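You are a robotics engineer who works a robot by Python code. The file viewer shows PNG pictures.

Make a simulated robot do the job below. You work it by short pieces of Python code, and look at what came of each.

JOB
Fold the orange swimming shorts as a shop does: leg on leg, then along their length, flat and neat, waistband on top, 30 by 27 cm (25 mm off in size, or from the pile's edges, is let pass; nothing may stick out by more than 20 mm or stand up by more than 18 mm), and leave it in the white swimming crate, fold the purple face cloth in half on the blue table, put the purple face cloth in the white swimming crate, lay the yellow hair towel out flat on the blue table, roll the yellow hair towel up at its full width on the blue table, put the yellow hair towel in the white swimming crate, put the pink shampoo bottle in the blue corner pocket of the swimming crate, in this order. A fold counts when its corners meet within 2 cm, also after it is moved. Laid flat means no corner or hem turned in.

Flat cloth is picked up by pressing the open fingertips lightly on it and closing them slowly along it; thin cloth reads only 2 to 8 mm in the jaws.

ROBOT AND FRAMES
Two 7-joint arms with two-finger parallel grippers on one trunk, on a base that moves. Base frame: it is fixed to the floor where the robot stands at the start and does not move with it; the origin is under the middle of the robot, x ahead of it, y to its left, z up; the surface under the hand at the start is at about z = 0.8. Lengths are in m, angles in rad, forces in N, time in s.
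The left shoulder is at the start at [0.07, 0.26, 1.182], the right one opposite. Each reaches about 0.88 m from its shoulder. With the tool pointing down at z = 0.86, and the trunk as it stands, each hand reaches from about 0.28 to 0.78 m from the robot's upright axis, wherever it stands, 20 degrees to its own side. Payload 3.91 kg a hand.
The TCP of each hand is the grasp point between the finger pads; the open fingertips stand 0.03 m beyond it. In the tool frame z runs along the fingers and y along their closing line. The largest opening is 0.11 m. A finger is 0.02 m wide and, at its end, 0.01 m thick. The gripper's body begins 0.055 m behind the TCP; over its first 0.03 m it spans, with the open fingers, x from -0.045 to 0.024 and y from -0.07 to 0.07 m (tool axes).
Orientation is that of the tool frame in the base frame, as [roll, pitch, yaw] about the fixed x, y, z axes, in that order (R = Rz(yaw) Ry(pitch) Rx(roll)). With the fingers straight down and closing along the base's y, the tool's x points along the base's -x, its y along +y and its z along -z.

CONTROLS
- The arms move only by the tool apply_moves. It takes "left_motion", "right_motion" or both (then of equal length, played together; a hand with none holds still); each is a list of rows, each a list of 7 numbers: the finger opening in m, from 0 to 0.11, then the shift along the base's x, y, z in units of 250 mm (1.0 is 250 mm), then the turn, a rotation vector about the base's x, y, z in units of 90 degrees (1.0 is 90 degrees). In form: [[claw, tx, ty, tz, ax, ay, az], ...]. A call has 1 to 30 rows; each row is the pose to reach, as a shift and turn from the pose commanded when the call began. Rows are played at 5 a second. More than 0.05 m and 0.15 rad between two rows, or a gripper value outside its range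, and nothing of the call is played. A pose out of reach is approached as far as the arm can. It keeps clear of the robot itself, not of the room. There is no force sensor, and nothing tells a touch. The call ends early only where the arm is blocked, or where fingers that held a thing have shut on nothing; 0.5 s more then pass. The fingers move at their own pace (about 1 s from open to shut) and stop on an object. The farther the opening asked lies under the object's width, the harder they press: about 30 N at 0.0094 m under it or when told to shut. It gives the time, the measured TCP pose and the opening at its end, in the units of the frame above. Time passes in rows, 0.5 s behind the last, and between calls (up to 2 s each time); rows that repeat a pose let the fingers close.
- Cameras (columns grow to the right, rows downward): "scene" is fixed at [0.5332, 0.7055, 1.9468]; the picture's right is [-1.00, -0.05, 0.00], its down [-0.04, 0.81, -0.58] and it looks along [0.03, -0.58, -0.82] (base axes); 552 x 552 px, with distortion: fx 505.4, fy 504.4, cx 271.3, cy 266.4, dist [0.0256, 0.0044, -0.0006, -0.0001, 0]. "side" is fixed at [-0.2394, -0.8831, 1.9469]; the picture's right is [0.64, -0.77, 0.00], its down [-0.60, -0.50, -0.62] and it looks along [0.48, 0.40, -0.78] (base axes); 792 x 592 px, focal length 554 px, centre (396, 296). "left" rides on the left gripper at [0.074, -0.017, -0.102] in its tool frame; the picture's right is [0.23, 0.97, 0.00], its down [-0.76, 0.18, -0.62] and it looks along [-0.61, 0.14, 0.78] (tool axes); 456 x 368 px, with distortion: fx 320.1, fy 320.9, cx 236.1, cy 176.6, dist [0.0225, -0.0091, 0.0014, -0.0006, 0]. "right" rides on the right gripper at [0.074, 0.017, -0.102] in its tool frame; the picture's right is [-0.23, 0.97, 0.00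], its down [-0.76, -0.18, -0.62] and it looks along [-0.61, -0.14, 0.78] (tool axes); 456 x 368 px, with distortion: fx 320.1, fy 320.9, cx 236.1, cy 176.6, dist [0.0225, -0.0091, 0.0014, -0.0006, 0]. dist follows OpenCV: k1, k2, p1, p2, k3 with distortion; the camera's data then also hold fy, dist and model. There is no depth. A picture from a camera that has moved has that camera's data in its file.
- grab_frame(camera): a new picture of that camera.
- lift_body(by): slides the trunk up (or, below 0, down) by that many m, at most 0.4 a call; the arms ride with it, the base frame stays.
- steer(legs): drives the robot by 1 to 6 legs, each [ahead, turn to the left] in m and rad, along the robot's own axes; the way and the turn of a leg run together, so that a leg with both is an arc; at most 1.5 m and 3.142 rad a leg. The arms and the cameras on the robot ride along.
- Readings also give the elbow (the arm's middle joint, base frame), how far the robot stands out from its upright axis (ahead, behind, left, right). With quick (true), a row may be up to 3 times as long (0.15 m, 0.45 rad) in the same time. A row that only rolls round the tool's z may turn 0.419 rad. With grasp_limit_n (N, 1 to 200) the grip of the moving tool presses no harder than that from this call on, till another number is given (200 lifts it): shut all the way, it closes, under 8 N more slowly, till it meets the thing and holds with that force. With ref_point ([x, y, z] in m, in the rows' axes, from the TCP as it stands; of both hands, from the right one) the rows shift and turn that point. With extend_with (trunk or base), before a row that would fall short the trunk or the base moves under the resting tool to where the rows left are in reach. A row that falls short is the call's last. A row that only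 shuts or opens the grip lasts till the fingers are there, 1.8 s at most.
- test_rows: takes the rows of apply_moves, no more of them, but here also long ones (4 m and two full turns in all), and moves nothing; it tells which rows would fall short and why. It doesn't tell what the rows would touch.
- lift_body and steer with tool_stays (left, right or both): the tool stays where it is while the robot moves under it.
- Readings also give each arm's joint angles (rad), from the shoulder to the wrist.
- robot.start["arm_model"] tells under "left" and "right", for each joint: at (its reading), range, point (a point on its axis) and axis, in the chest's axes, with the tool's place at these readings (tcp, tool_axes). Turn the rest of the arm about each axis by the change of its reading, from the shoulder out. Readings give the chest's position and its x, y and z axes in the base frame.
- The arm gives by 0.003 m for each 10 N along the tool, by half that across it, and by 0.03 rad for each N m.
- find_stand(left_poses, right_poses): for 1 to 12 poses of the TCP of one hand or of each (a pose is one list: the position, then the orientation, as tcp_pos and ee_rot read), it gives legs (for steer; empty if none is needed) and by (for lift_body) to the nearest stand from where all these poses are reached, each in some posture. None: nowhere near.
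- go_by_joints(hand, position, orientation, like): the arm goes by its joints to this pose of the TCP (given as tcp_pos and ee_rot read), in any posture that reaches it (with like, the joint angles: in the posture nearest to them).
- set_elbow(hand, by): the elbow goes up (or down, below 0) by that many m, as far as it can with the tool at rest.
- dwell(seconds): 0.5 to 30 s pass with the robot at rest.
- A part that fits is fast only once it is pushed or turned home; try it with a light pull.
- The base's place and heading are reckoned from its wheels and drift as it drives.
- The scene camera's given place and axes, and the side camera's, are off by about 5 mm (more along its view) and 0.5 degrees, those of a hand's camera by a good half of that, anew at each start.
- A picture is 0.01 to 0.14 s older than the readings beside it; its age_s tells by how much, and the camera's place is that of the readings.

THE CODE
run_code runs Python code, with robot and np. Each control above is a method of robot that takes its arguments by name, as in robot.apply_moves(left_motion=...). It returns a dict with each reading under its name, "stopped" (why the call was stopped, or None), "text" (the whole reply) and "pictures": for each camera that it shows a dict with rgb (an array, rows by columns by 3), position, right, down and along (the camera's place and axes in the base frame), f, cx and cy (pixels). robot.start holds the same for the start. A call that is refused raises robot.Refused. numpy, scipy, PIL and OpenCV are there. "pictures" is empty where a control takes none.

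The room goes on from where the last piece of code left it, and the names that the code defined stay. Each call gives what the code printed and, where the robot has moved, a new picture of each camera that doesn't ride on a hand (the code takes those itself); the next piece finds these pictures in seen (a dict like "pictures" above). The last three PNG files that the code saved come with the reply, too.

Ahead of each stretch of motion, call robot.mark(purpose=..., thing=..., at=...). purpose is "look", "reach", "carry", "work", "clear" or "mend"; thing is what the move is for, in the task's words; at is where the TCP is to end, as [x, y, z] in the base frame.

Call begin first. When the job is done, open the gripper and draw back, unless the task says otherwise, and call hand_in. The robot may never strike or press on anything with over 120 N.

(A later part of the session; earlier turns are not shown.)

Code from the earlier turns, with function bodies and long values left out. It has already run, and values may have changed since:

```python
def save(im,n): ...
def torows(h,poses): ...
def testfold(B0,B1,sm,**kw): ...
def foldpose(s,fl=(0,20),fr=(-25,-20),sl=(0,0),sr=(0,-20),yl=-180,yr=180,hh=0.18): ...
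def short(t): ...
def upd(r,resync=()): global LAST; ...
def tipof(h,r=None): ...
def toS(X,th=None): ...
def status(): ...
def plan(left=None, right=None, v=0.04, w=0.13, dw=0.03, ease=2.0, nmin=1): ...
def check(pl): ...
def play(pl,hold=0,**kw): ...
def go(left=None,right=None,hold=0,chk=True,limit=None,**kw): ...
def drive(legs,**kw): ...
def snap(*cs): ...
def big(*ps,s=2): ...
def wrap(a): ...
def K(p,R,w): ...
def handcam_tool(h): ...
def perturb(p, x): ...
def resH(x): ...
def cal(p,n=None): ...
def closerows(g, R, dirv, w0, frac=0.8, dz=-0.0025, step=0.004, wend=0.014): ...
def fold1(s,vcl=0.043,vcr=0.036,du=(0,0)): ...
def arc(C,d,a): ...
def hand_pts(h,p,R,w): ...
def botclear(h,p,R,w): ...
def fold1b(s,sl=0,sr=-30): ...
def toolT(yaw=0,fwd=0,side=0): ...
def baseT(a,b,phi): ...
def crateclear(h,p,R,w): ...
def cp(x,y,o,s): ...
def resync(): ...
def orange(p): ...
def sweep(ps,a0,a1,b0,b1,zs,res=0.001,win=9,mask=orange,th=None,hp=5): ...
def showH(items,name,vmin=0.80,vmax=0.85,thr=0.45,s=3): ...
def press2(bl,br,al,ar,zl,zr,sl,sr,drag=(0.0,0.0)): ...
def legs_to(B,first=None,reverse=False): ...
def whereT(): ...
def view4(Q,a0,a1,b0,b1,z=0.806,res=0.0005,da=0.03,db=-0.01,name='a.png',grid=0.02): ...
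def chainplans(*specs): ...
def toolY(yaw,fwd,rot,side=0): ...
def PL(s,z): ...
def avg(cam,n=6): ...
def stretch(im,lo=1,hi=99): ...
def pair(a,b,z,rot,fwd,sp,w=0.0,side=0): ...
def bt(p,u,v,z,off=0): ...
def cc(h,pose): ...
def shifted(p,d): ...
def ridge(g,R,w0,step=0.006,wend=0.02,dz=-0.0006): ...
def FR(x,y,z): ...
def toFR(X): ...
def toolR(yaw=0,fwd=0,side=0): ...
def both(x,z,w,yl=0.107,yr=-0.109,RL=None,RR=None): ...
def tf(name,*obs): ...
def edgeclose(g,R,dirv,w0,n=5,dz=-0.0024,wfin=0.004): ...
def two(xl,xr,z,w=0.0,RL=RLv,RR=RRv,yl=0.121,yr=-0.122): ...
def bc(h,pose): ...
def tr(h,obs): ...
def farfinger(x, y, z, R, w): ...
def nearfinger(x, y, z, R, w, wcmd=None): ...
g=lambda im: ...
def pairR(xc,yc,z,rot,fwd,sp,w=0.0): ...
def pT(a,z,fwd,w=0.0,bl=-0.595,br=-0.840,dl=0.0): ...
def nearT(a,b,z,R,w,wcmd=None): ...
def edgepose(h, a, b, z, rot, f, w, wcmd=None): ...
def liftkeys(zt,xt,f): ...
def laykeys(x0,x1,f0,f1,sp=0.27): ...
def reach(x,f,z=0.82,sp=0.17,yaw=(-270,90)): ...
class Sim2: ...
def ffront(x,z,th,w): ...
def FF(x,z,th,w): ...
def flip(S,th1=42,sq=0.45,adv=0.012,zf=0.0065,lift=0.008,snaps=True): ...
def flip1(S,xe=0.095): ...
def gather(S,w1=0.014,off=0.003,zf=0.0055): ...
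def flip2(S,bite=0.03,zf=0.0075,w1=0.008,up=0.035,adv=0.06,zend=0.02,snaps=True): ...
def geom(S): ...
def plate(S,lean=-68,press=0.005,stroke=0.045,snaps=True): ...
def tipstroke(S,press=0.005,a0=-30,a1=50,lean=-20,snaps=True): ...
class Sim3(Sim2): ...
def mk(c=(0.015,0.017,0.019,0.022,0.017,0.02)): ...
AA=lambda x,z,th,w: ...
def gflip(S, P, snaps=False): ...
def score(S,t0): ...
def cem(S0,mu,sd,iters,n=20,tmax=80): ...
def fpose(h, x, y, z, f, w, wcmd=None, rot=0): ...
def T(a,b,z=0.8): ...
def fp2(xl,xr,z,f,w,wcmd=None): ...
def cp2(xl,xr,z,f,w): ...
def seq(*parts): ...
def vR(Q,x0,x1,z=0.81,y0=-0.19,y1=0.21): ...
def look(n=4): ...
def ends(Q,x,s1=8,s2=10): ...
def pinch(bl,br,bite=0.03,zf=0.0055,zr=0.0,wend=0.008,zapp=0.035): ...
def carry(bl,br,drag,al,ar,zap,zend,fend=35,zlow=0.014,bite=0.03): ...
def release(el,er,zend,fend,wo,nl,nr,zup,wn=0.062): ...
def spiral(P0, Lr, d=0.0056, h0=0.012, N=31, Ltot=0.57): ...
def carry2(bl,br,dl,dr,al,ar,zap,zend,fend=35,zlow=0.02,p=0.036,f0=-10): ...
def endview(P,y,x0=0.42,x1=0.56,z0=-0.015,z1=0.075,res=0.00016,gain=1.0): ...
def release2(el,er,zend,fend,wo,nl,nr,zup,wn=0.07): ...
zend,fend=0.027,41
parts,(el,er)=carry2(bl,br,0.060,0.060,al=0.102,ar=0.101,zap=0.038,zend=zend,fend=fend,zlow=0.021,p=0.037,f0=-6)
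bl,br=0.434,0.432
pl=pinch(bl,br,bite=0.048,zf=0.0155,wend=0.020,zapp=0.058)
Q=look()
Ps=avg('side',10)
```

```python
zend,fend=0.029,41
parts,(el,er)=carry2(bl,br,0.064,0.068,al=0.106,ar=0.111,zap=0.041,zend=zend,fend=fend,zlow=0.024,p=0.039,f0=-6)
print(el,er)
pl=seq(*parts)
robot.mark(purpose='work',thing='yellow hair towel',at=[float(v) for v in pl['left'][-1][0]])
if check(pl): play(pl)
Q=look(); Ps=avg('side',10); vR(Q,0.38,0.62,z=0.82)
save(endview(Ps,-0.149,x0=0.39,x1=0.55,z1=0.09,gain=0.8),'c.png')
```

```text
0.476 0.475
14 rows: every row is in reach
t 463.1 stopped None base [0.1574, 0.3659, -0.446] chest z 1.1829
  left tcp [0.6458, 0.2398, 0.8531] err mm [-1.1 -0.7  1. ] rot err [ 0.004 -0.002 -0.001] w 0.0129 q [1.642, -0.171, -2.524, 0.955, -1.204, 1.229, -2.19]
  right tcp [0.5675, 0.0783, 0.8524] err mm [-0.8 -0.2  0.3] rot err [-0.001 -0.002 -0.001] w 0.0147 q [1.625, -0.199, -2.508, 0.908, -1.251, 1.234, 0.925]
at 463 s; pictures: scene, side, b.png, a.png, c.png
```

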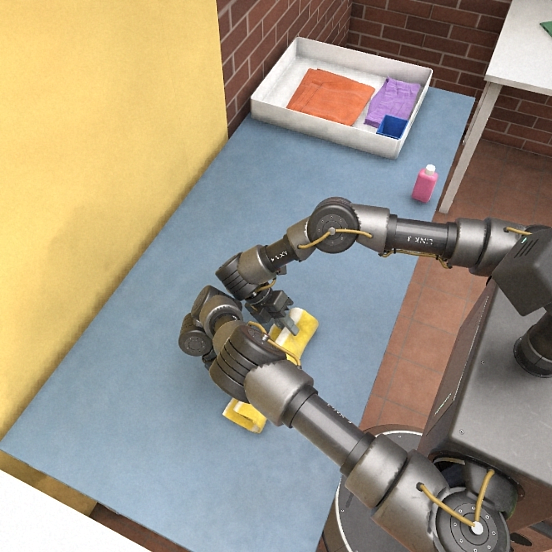

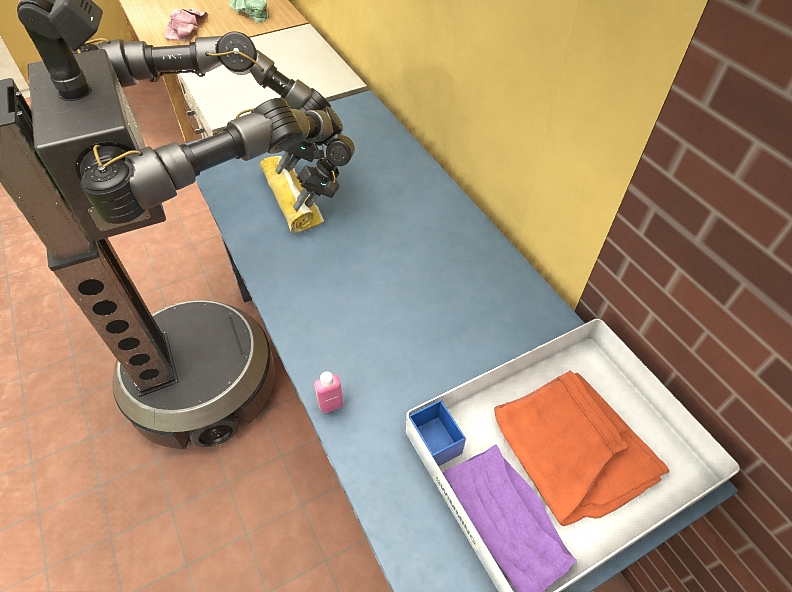

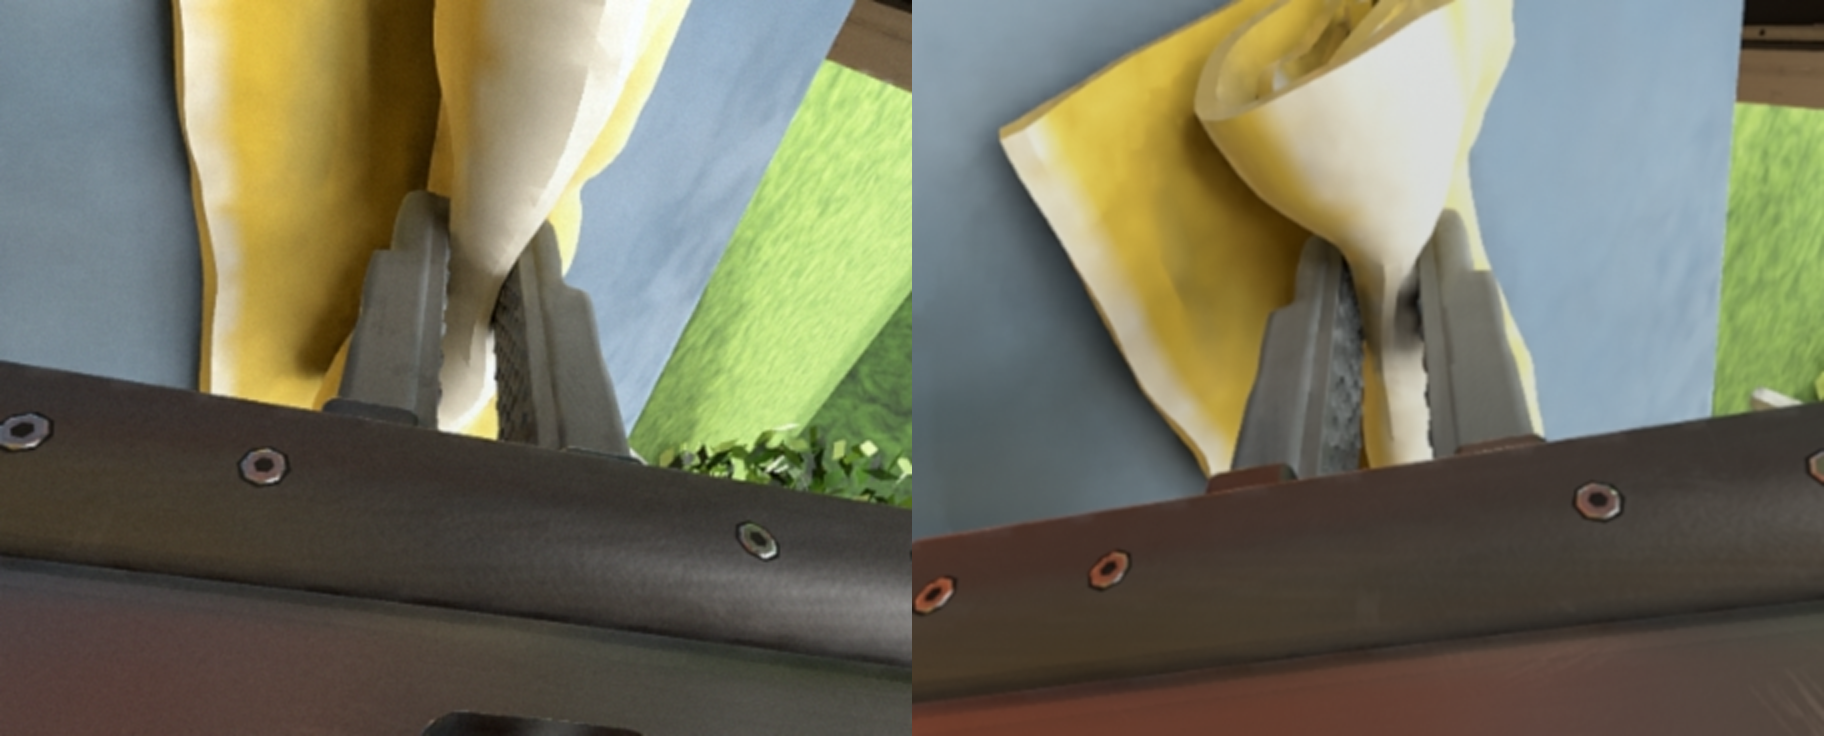

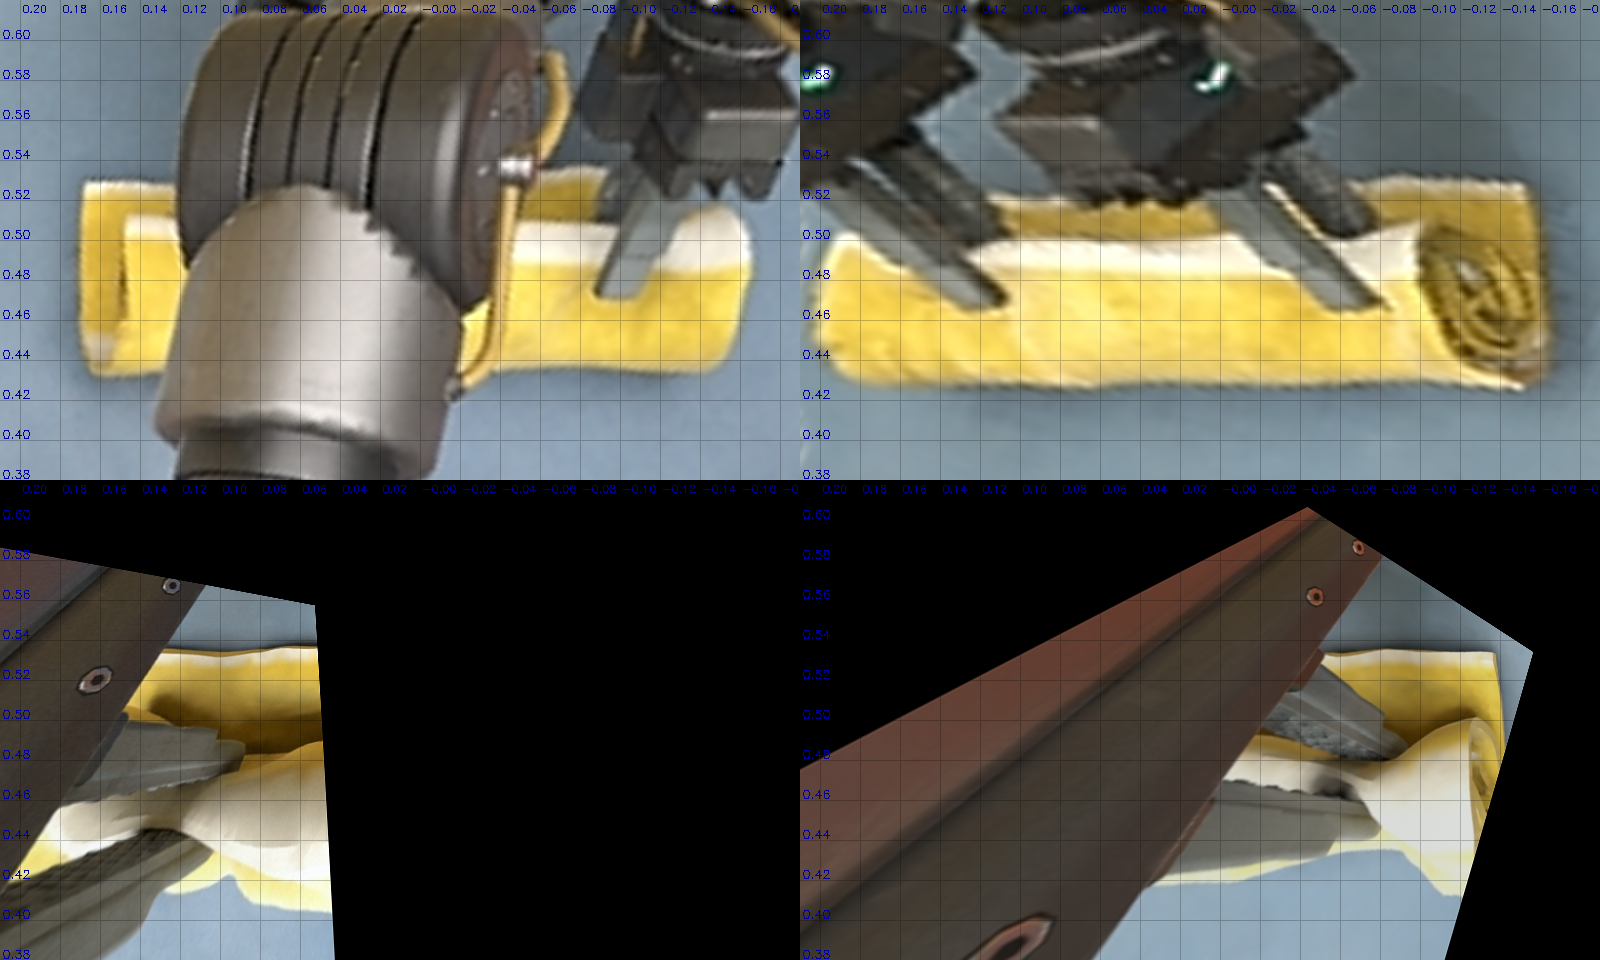

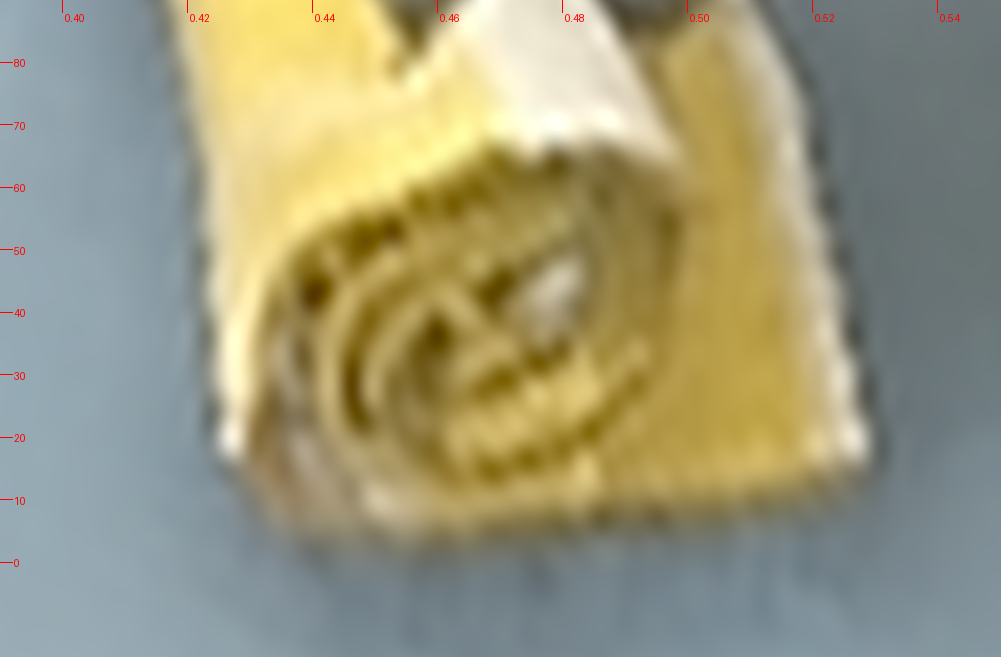

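```python
pl=seq(*release2(el,er,zend,fend,wo=0.040,nl=0.488,nr=0.488,zup=0.086,wn=0.076))
robot.mark(purpose='work',thing='yellow hair towel',at=[float(v) for v in pl['left'][-1][0]])
if check(pl): play(pl)
Q=look(); Ps=avg('side',10); vR(Q,0.38,0.62,z=0.823)
save(endview(Ps,-0.149,x0=0.39,x1=0.55,z1=0.09,gain=0.8),'c.png')
```

```text
13 rows: every row is in reach
t 466.5 stopped None base [0.1574, 0.3659, -0.446] chest z 1.1823
  left tcp [0.6001, 0.262, 0.9078] err mm [-0.7 -0.5 -0.1] rot err [0.003 0.003 0.003] w 0.0745 q [1.85, 0.178, -2.002, 2.14, -1.178, -0.157, -1.225]
  right tcp [0.5222, 0.0997, 0.9078] err mm [-0.9 -0.4 -0.1] rot err [ 0.004  0.    -0.002] w 0.077 q [1.82, 0.155, -1.955, 2.119, -1.222, -0.159, 1.932]
at 467 s; pictures: scene, side, b.png, a.png, c.png
```

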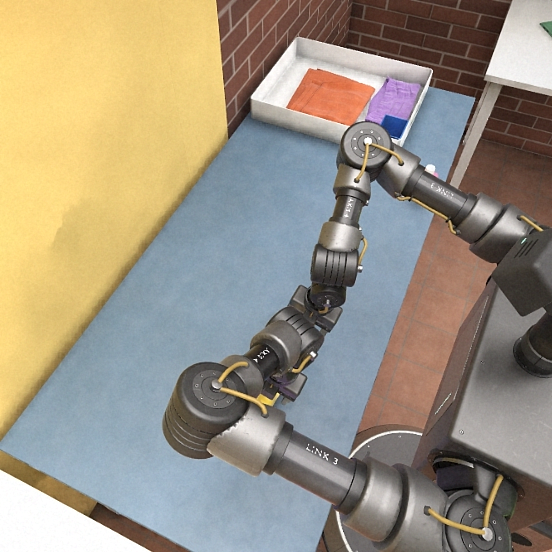

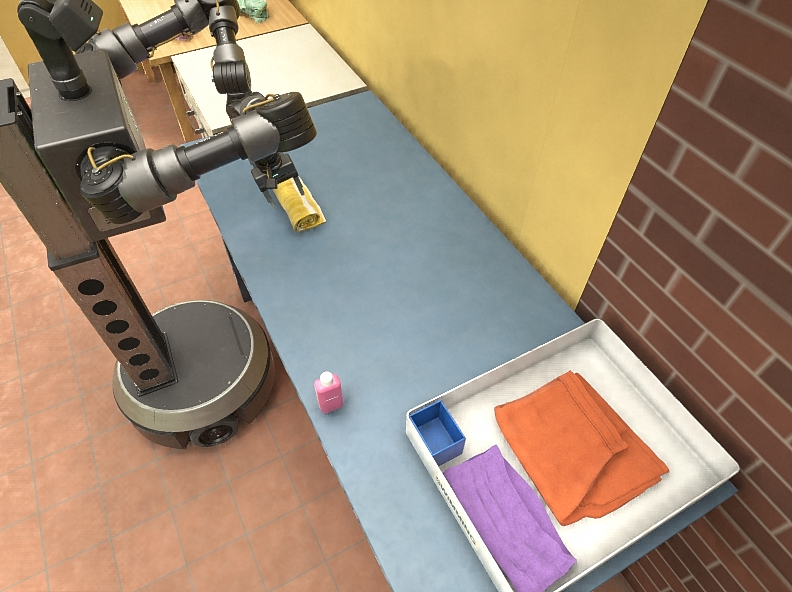

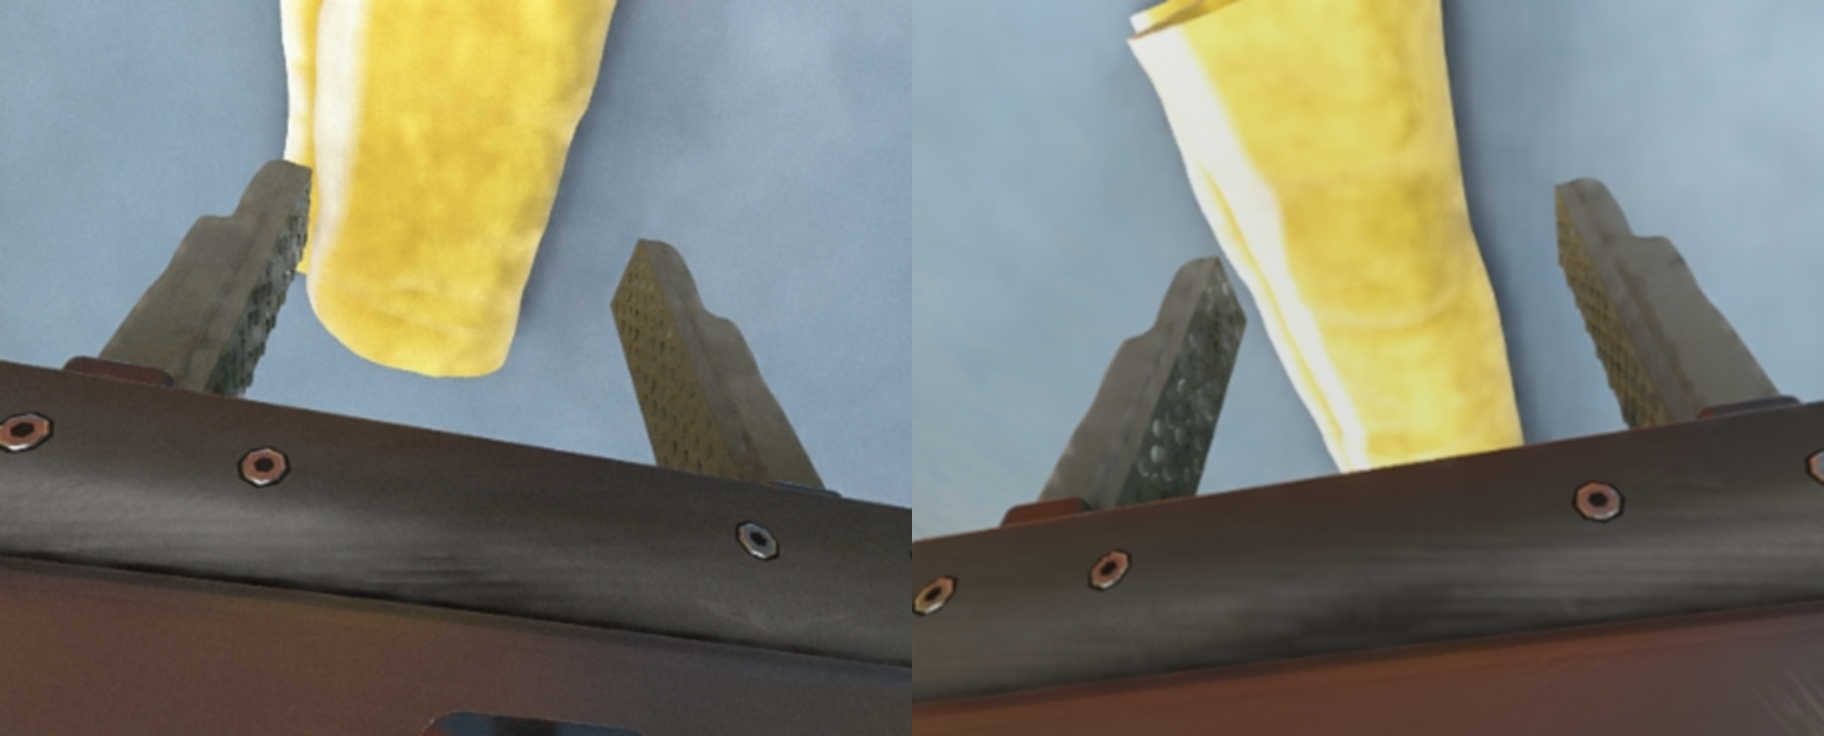

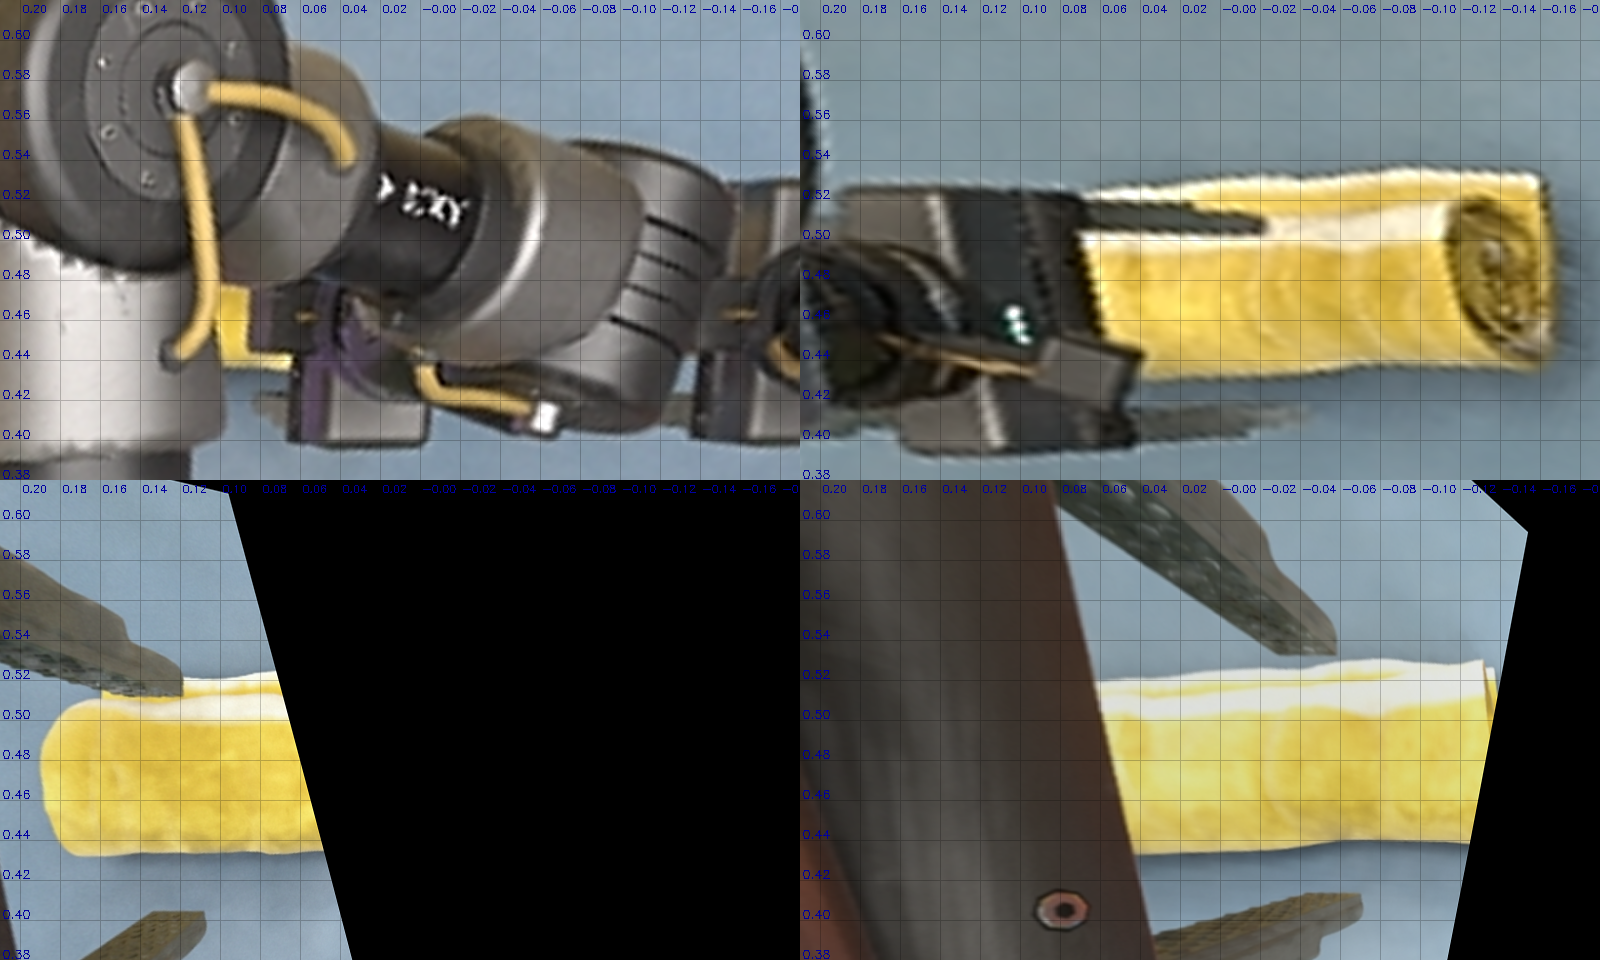

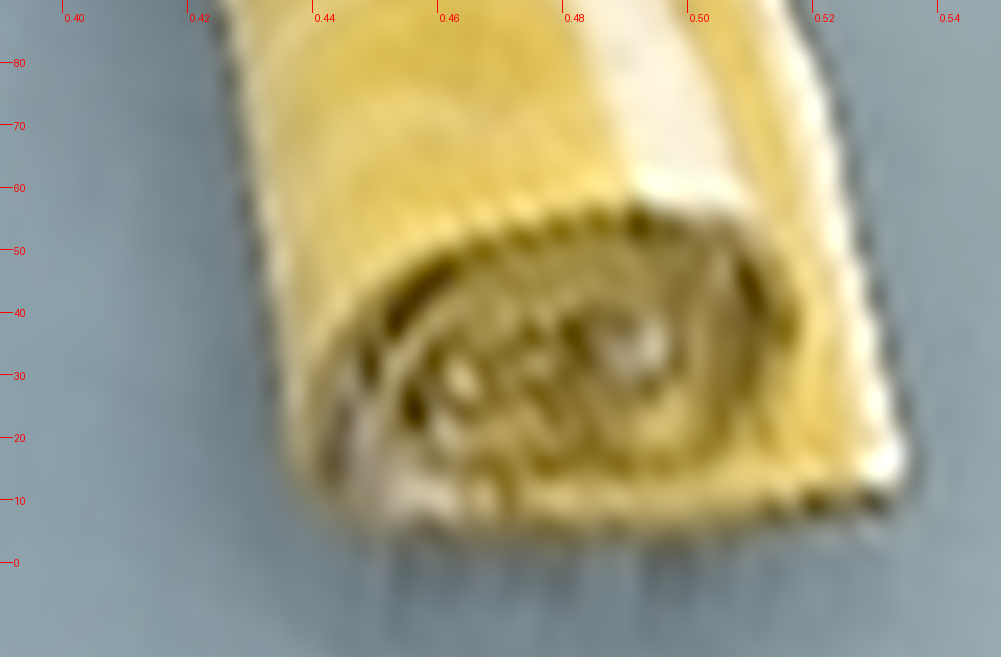

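```python
bl,br=0.433,0.439
pl=pinch(bl,br,bite=0.050,zf=0.018,wend=0.022,zapp=0.060)
robot.mark(purpose='work',thing='yellow hair towel',at=[float(v) for v in pl['left'][-1][0]])
if check(pl): play(pl)
Q=look(); Ps=avg('side',10)
save(endview(Ps,-0.149,x0=0.39,x1=0.55,z1=0.09,gain=0.8),'c.png')
```

```text
13 rows: every row is in reach
t 470.1 stopped None base [0.1574, 0.3659, -0.446] chest z 1.183
  left tcp [0.6133, 0.2549, 0.8479] err mm [-2.8 -0.3  3.7] rot err [-0.003 -0.002 -0.001] w 0.0187 q [1.705, 0.115, -2.108, 2.103, -1.192, -0.499, -1.183]
  right tcp [0.5417, 0.0912, 0.8477] err mm [-2.2  1.   3.5] rot err [ 0.003 -0.005  0.006] w 0.0169 q [1.688, 0.099, -2.077, 2.059, -1.206, -0.485, 1.936]
at 470 s; pictures: scene, side, b.png, c.png
```

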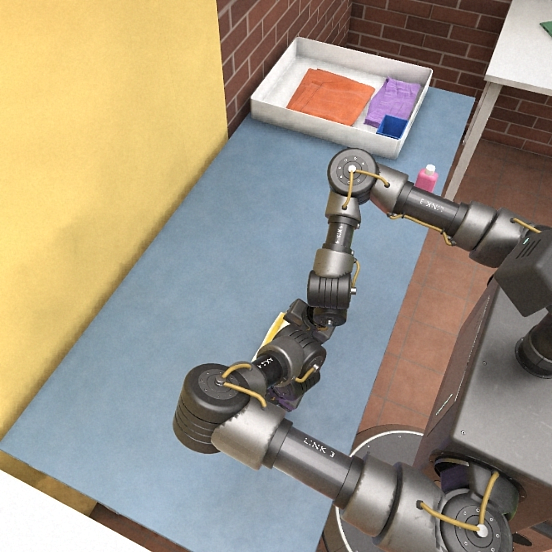

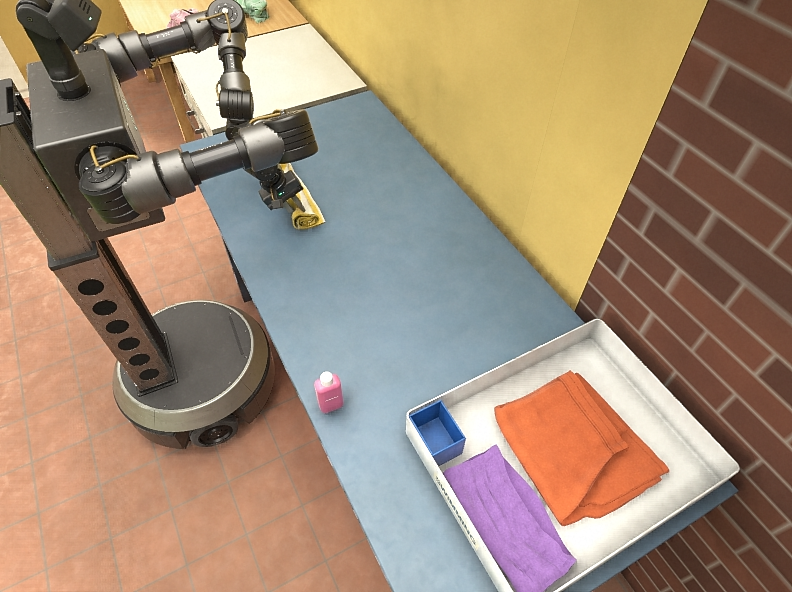

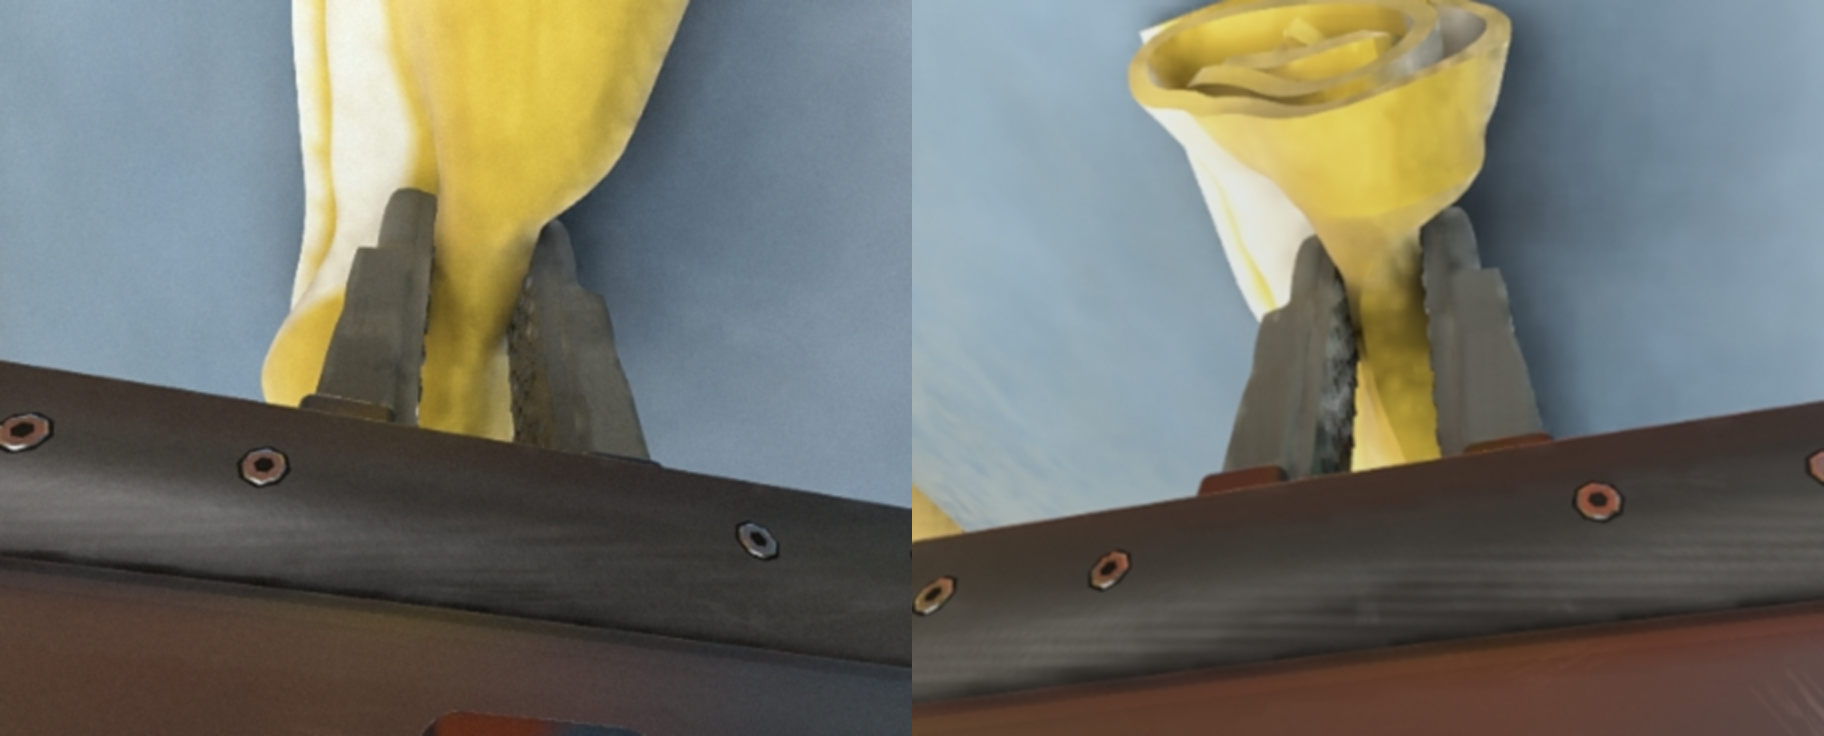

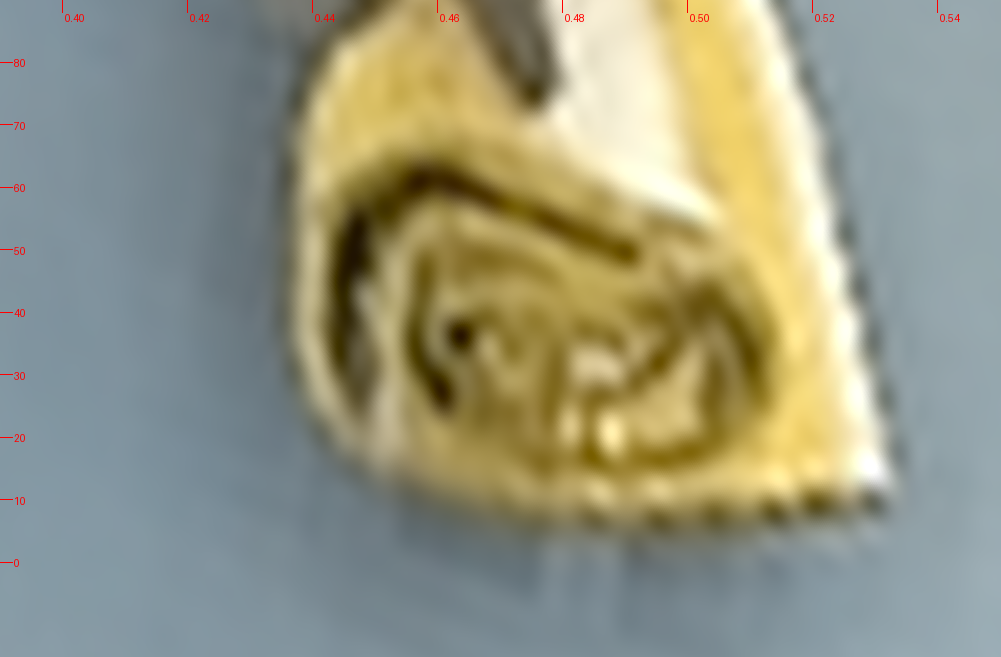

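```python
zend,fend=0.030,38
parts,(el,er)=carry2(bl,br,0.052,0.059,al=0.100,ar=0.101,zap=0.040,zend=zend,fend=fend,zlow=0.025,p=0.040,f0=-8)
print(el,er)
pl=seq(*parts)
robot.mark(purpose='work',thing='yellow hair towel',at=[float(v) for v in pl['left'][-1][0]])
if check(pl): play(pl)
Q=look(); Ps=avg('side',10); vR(Q,0.38,0.62,z=0.823)
save(endview(Ps,-0.149,x0=0.39,x1=0.55,z1=0.09,gain=0.8),'c.png')
```

```text
0.481 0.481
12 rows: every row is in reach
t 472.9 stopped None base [0.1574, 0.3659, -0.446] chest z 1.1828
  left tcp [0.6493, 0.2387, 0.8552] err mm [-1.  -0.2  1.1] rot err [-0.002 -0.005  0.001] w 0.0178 q [1.651, -0.124, -2.417, 0.995, -1.243, 1.101, -2.171]
  right tcp [0.5718, 0.0765, 0.8555] err mm [-0.8  0.   1.4] rot err [ 0.001 -0.005  0.001] w 0.0161 q [1.649, -0.155, -2.433, 0.972, -1.22, 1.131, 0.993]
at 486 s; pictures: scene, side, b.png, a.png, c.png
```

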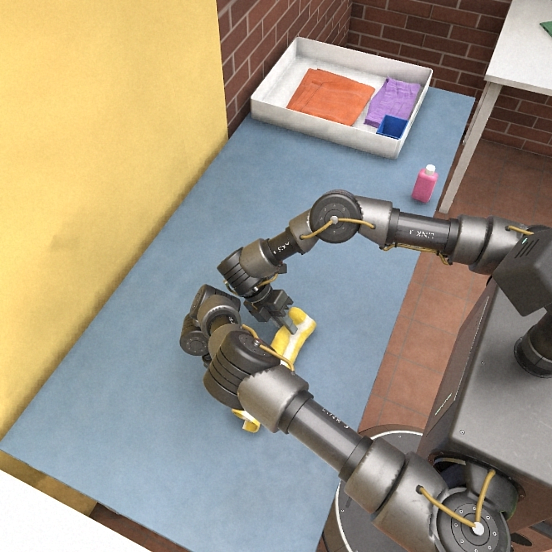

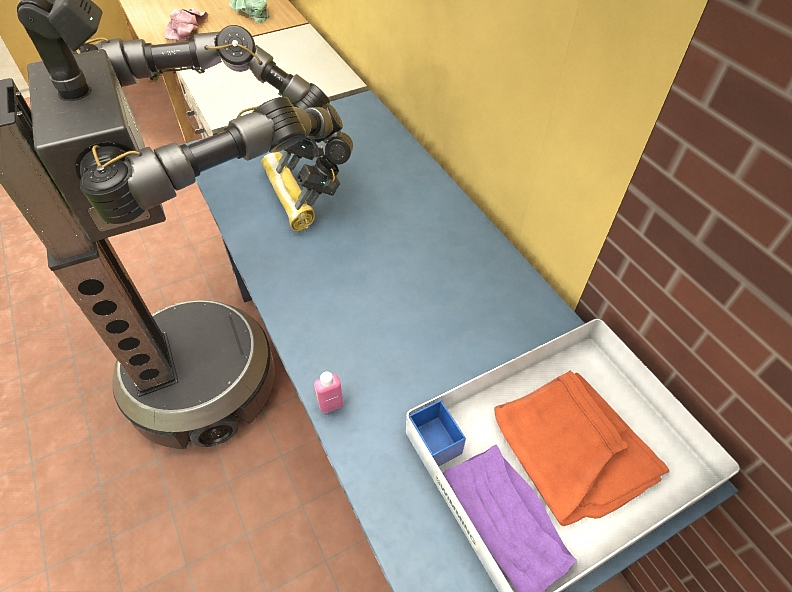

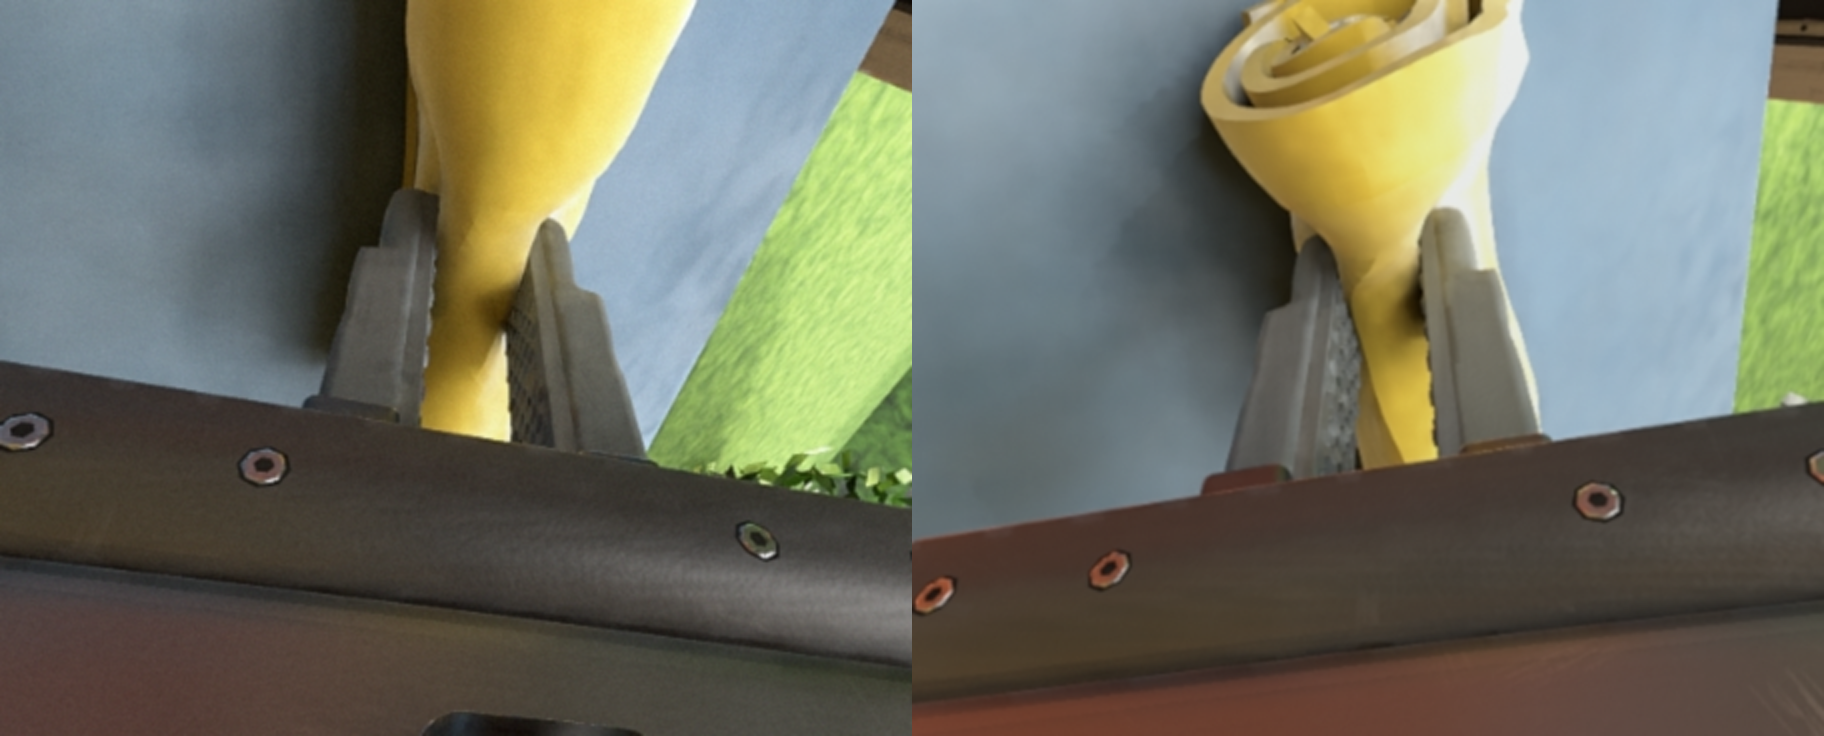

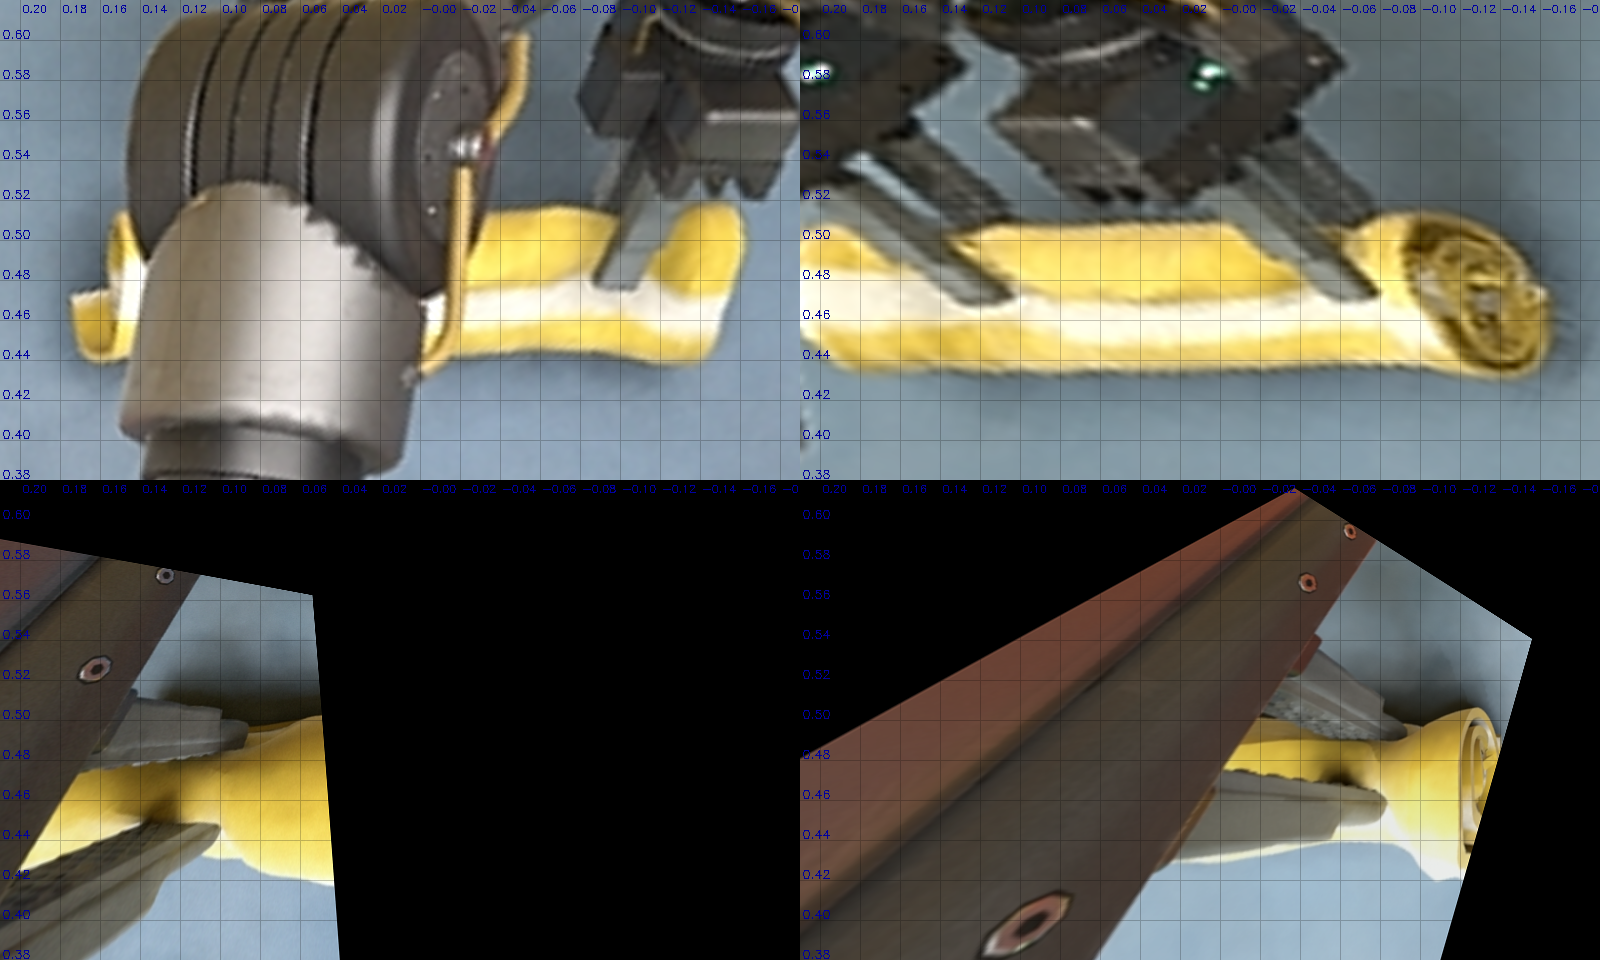

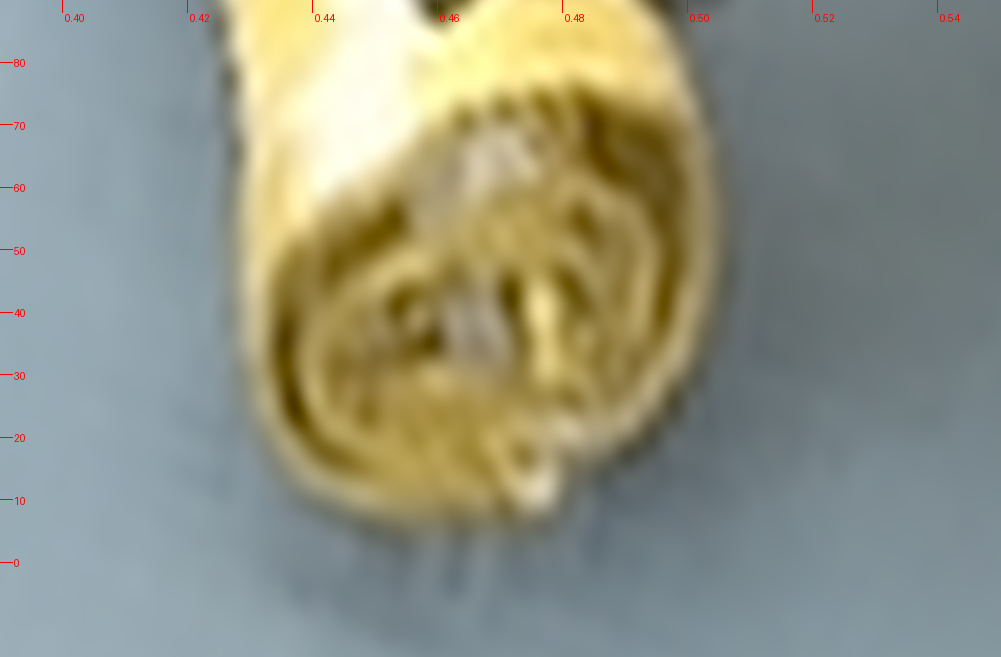

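```python
ks=[cp2(el+0.016,er+0.016,zend+0.004,fend-3,0.042),cp2(el+0.034,er+0.034,zend+0.032,27,0.056),cp2(el+0.020,er+0.020,0.090,8,0.085),cp2(0.480,0.480,0.088,-8,0.108)]
pl=seq((ks,dict(v=0.018,w=0.13,dw=0.012,ease=1.0)))
robot.mark(purpose='clear',thing='yellow hair towel',at=[float(v) for v in pl['left'][-1][0]])
if check(pl): play(pl)
Q=look(); Ps=avg('side',10); vR(Q,0.38,0.62,z=0.823)
save(endview(Ps,-0.149,x0=0.39,x1=0.55,z1=0.09,gain=0.8),'c.png')
```

```text
12 rows: every row is in reach
t 490.1 stopped None base [0.1574, 0.3659, -0.446] chest z 1.1832
  left tcp [0.6282, 0.2479, 0.9182] err mm [-0.8 -1.2 -0. ] rot err [0.004 0.001 0.003] w 0.1083 q [1.862, 0.204, -1.995, 1.99, -1.155, -0.017, -1.391]
  right tcp [0.551, 0.0856, 0.9177] err mm [-0.3 -1.1 -0.5] rot err [ 0.006  0.001 -0.002] w 0.1077 q [1.855, 0.176, -1.986, 1.967, -1.152, -0.012, 1.763]
at 490 s; pictures: scene, side, b.png, a.png, c.png
```

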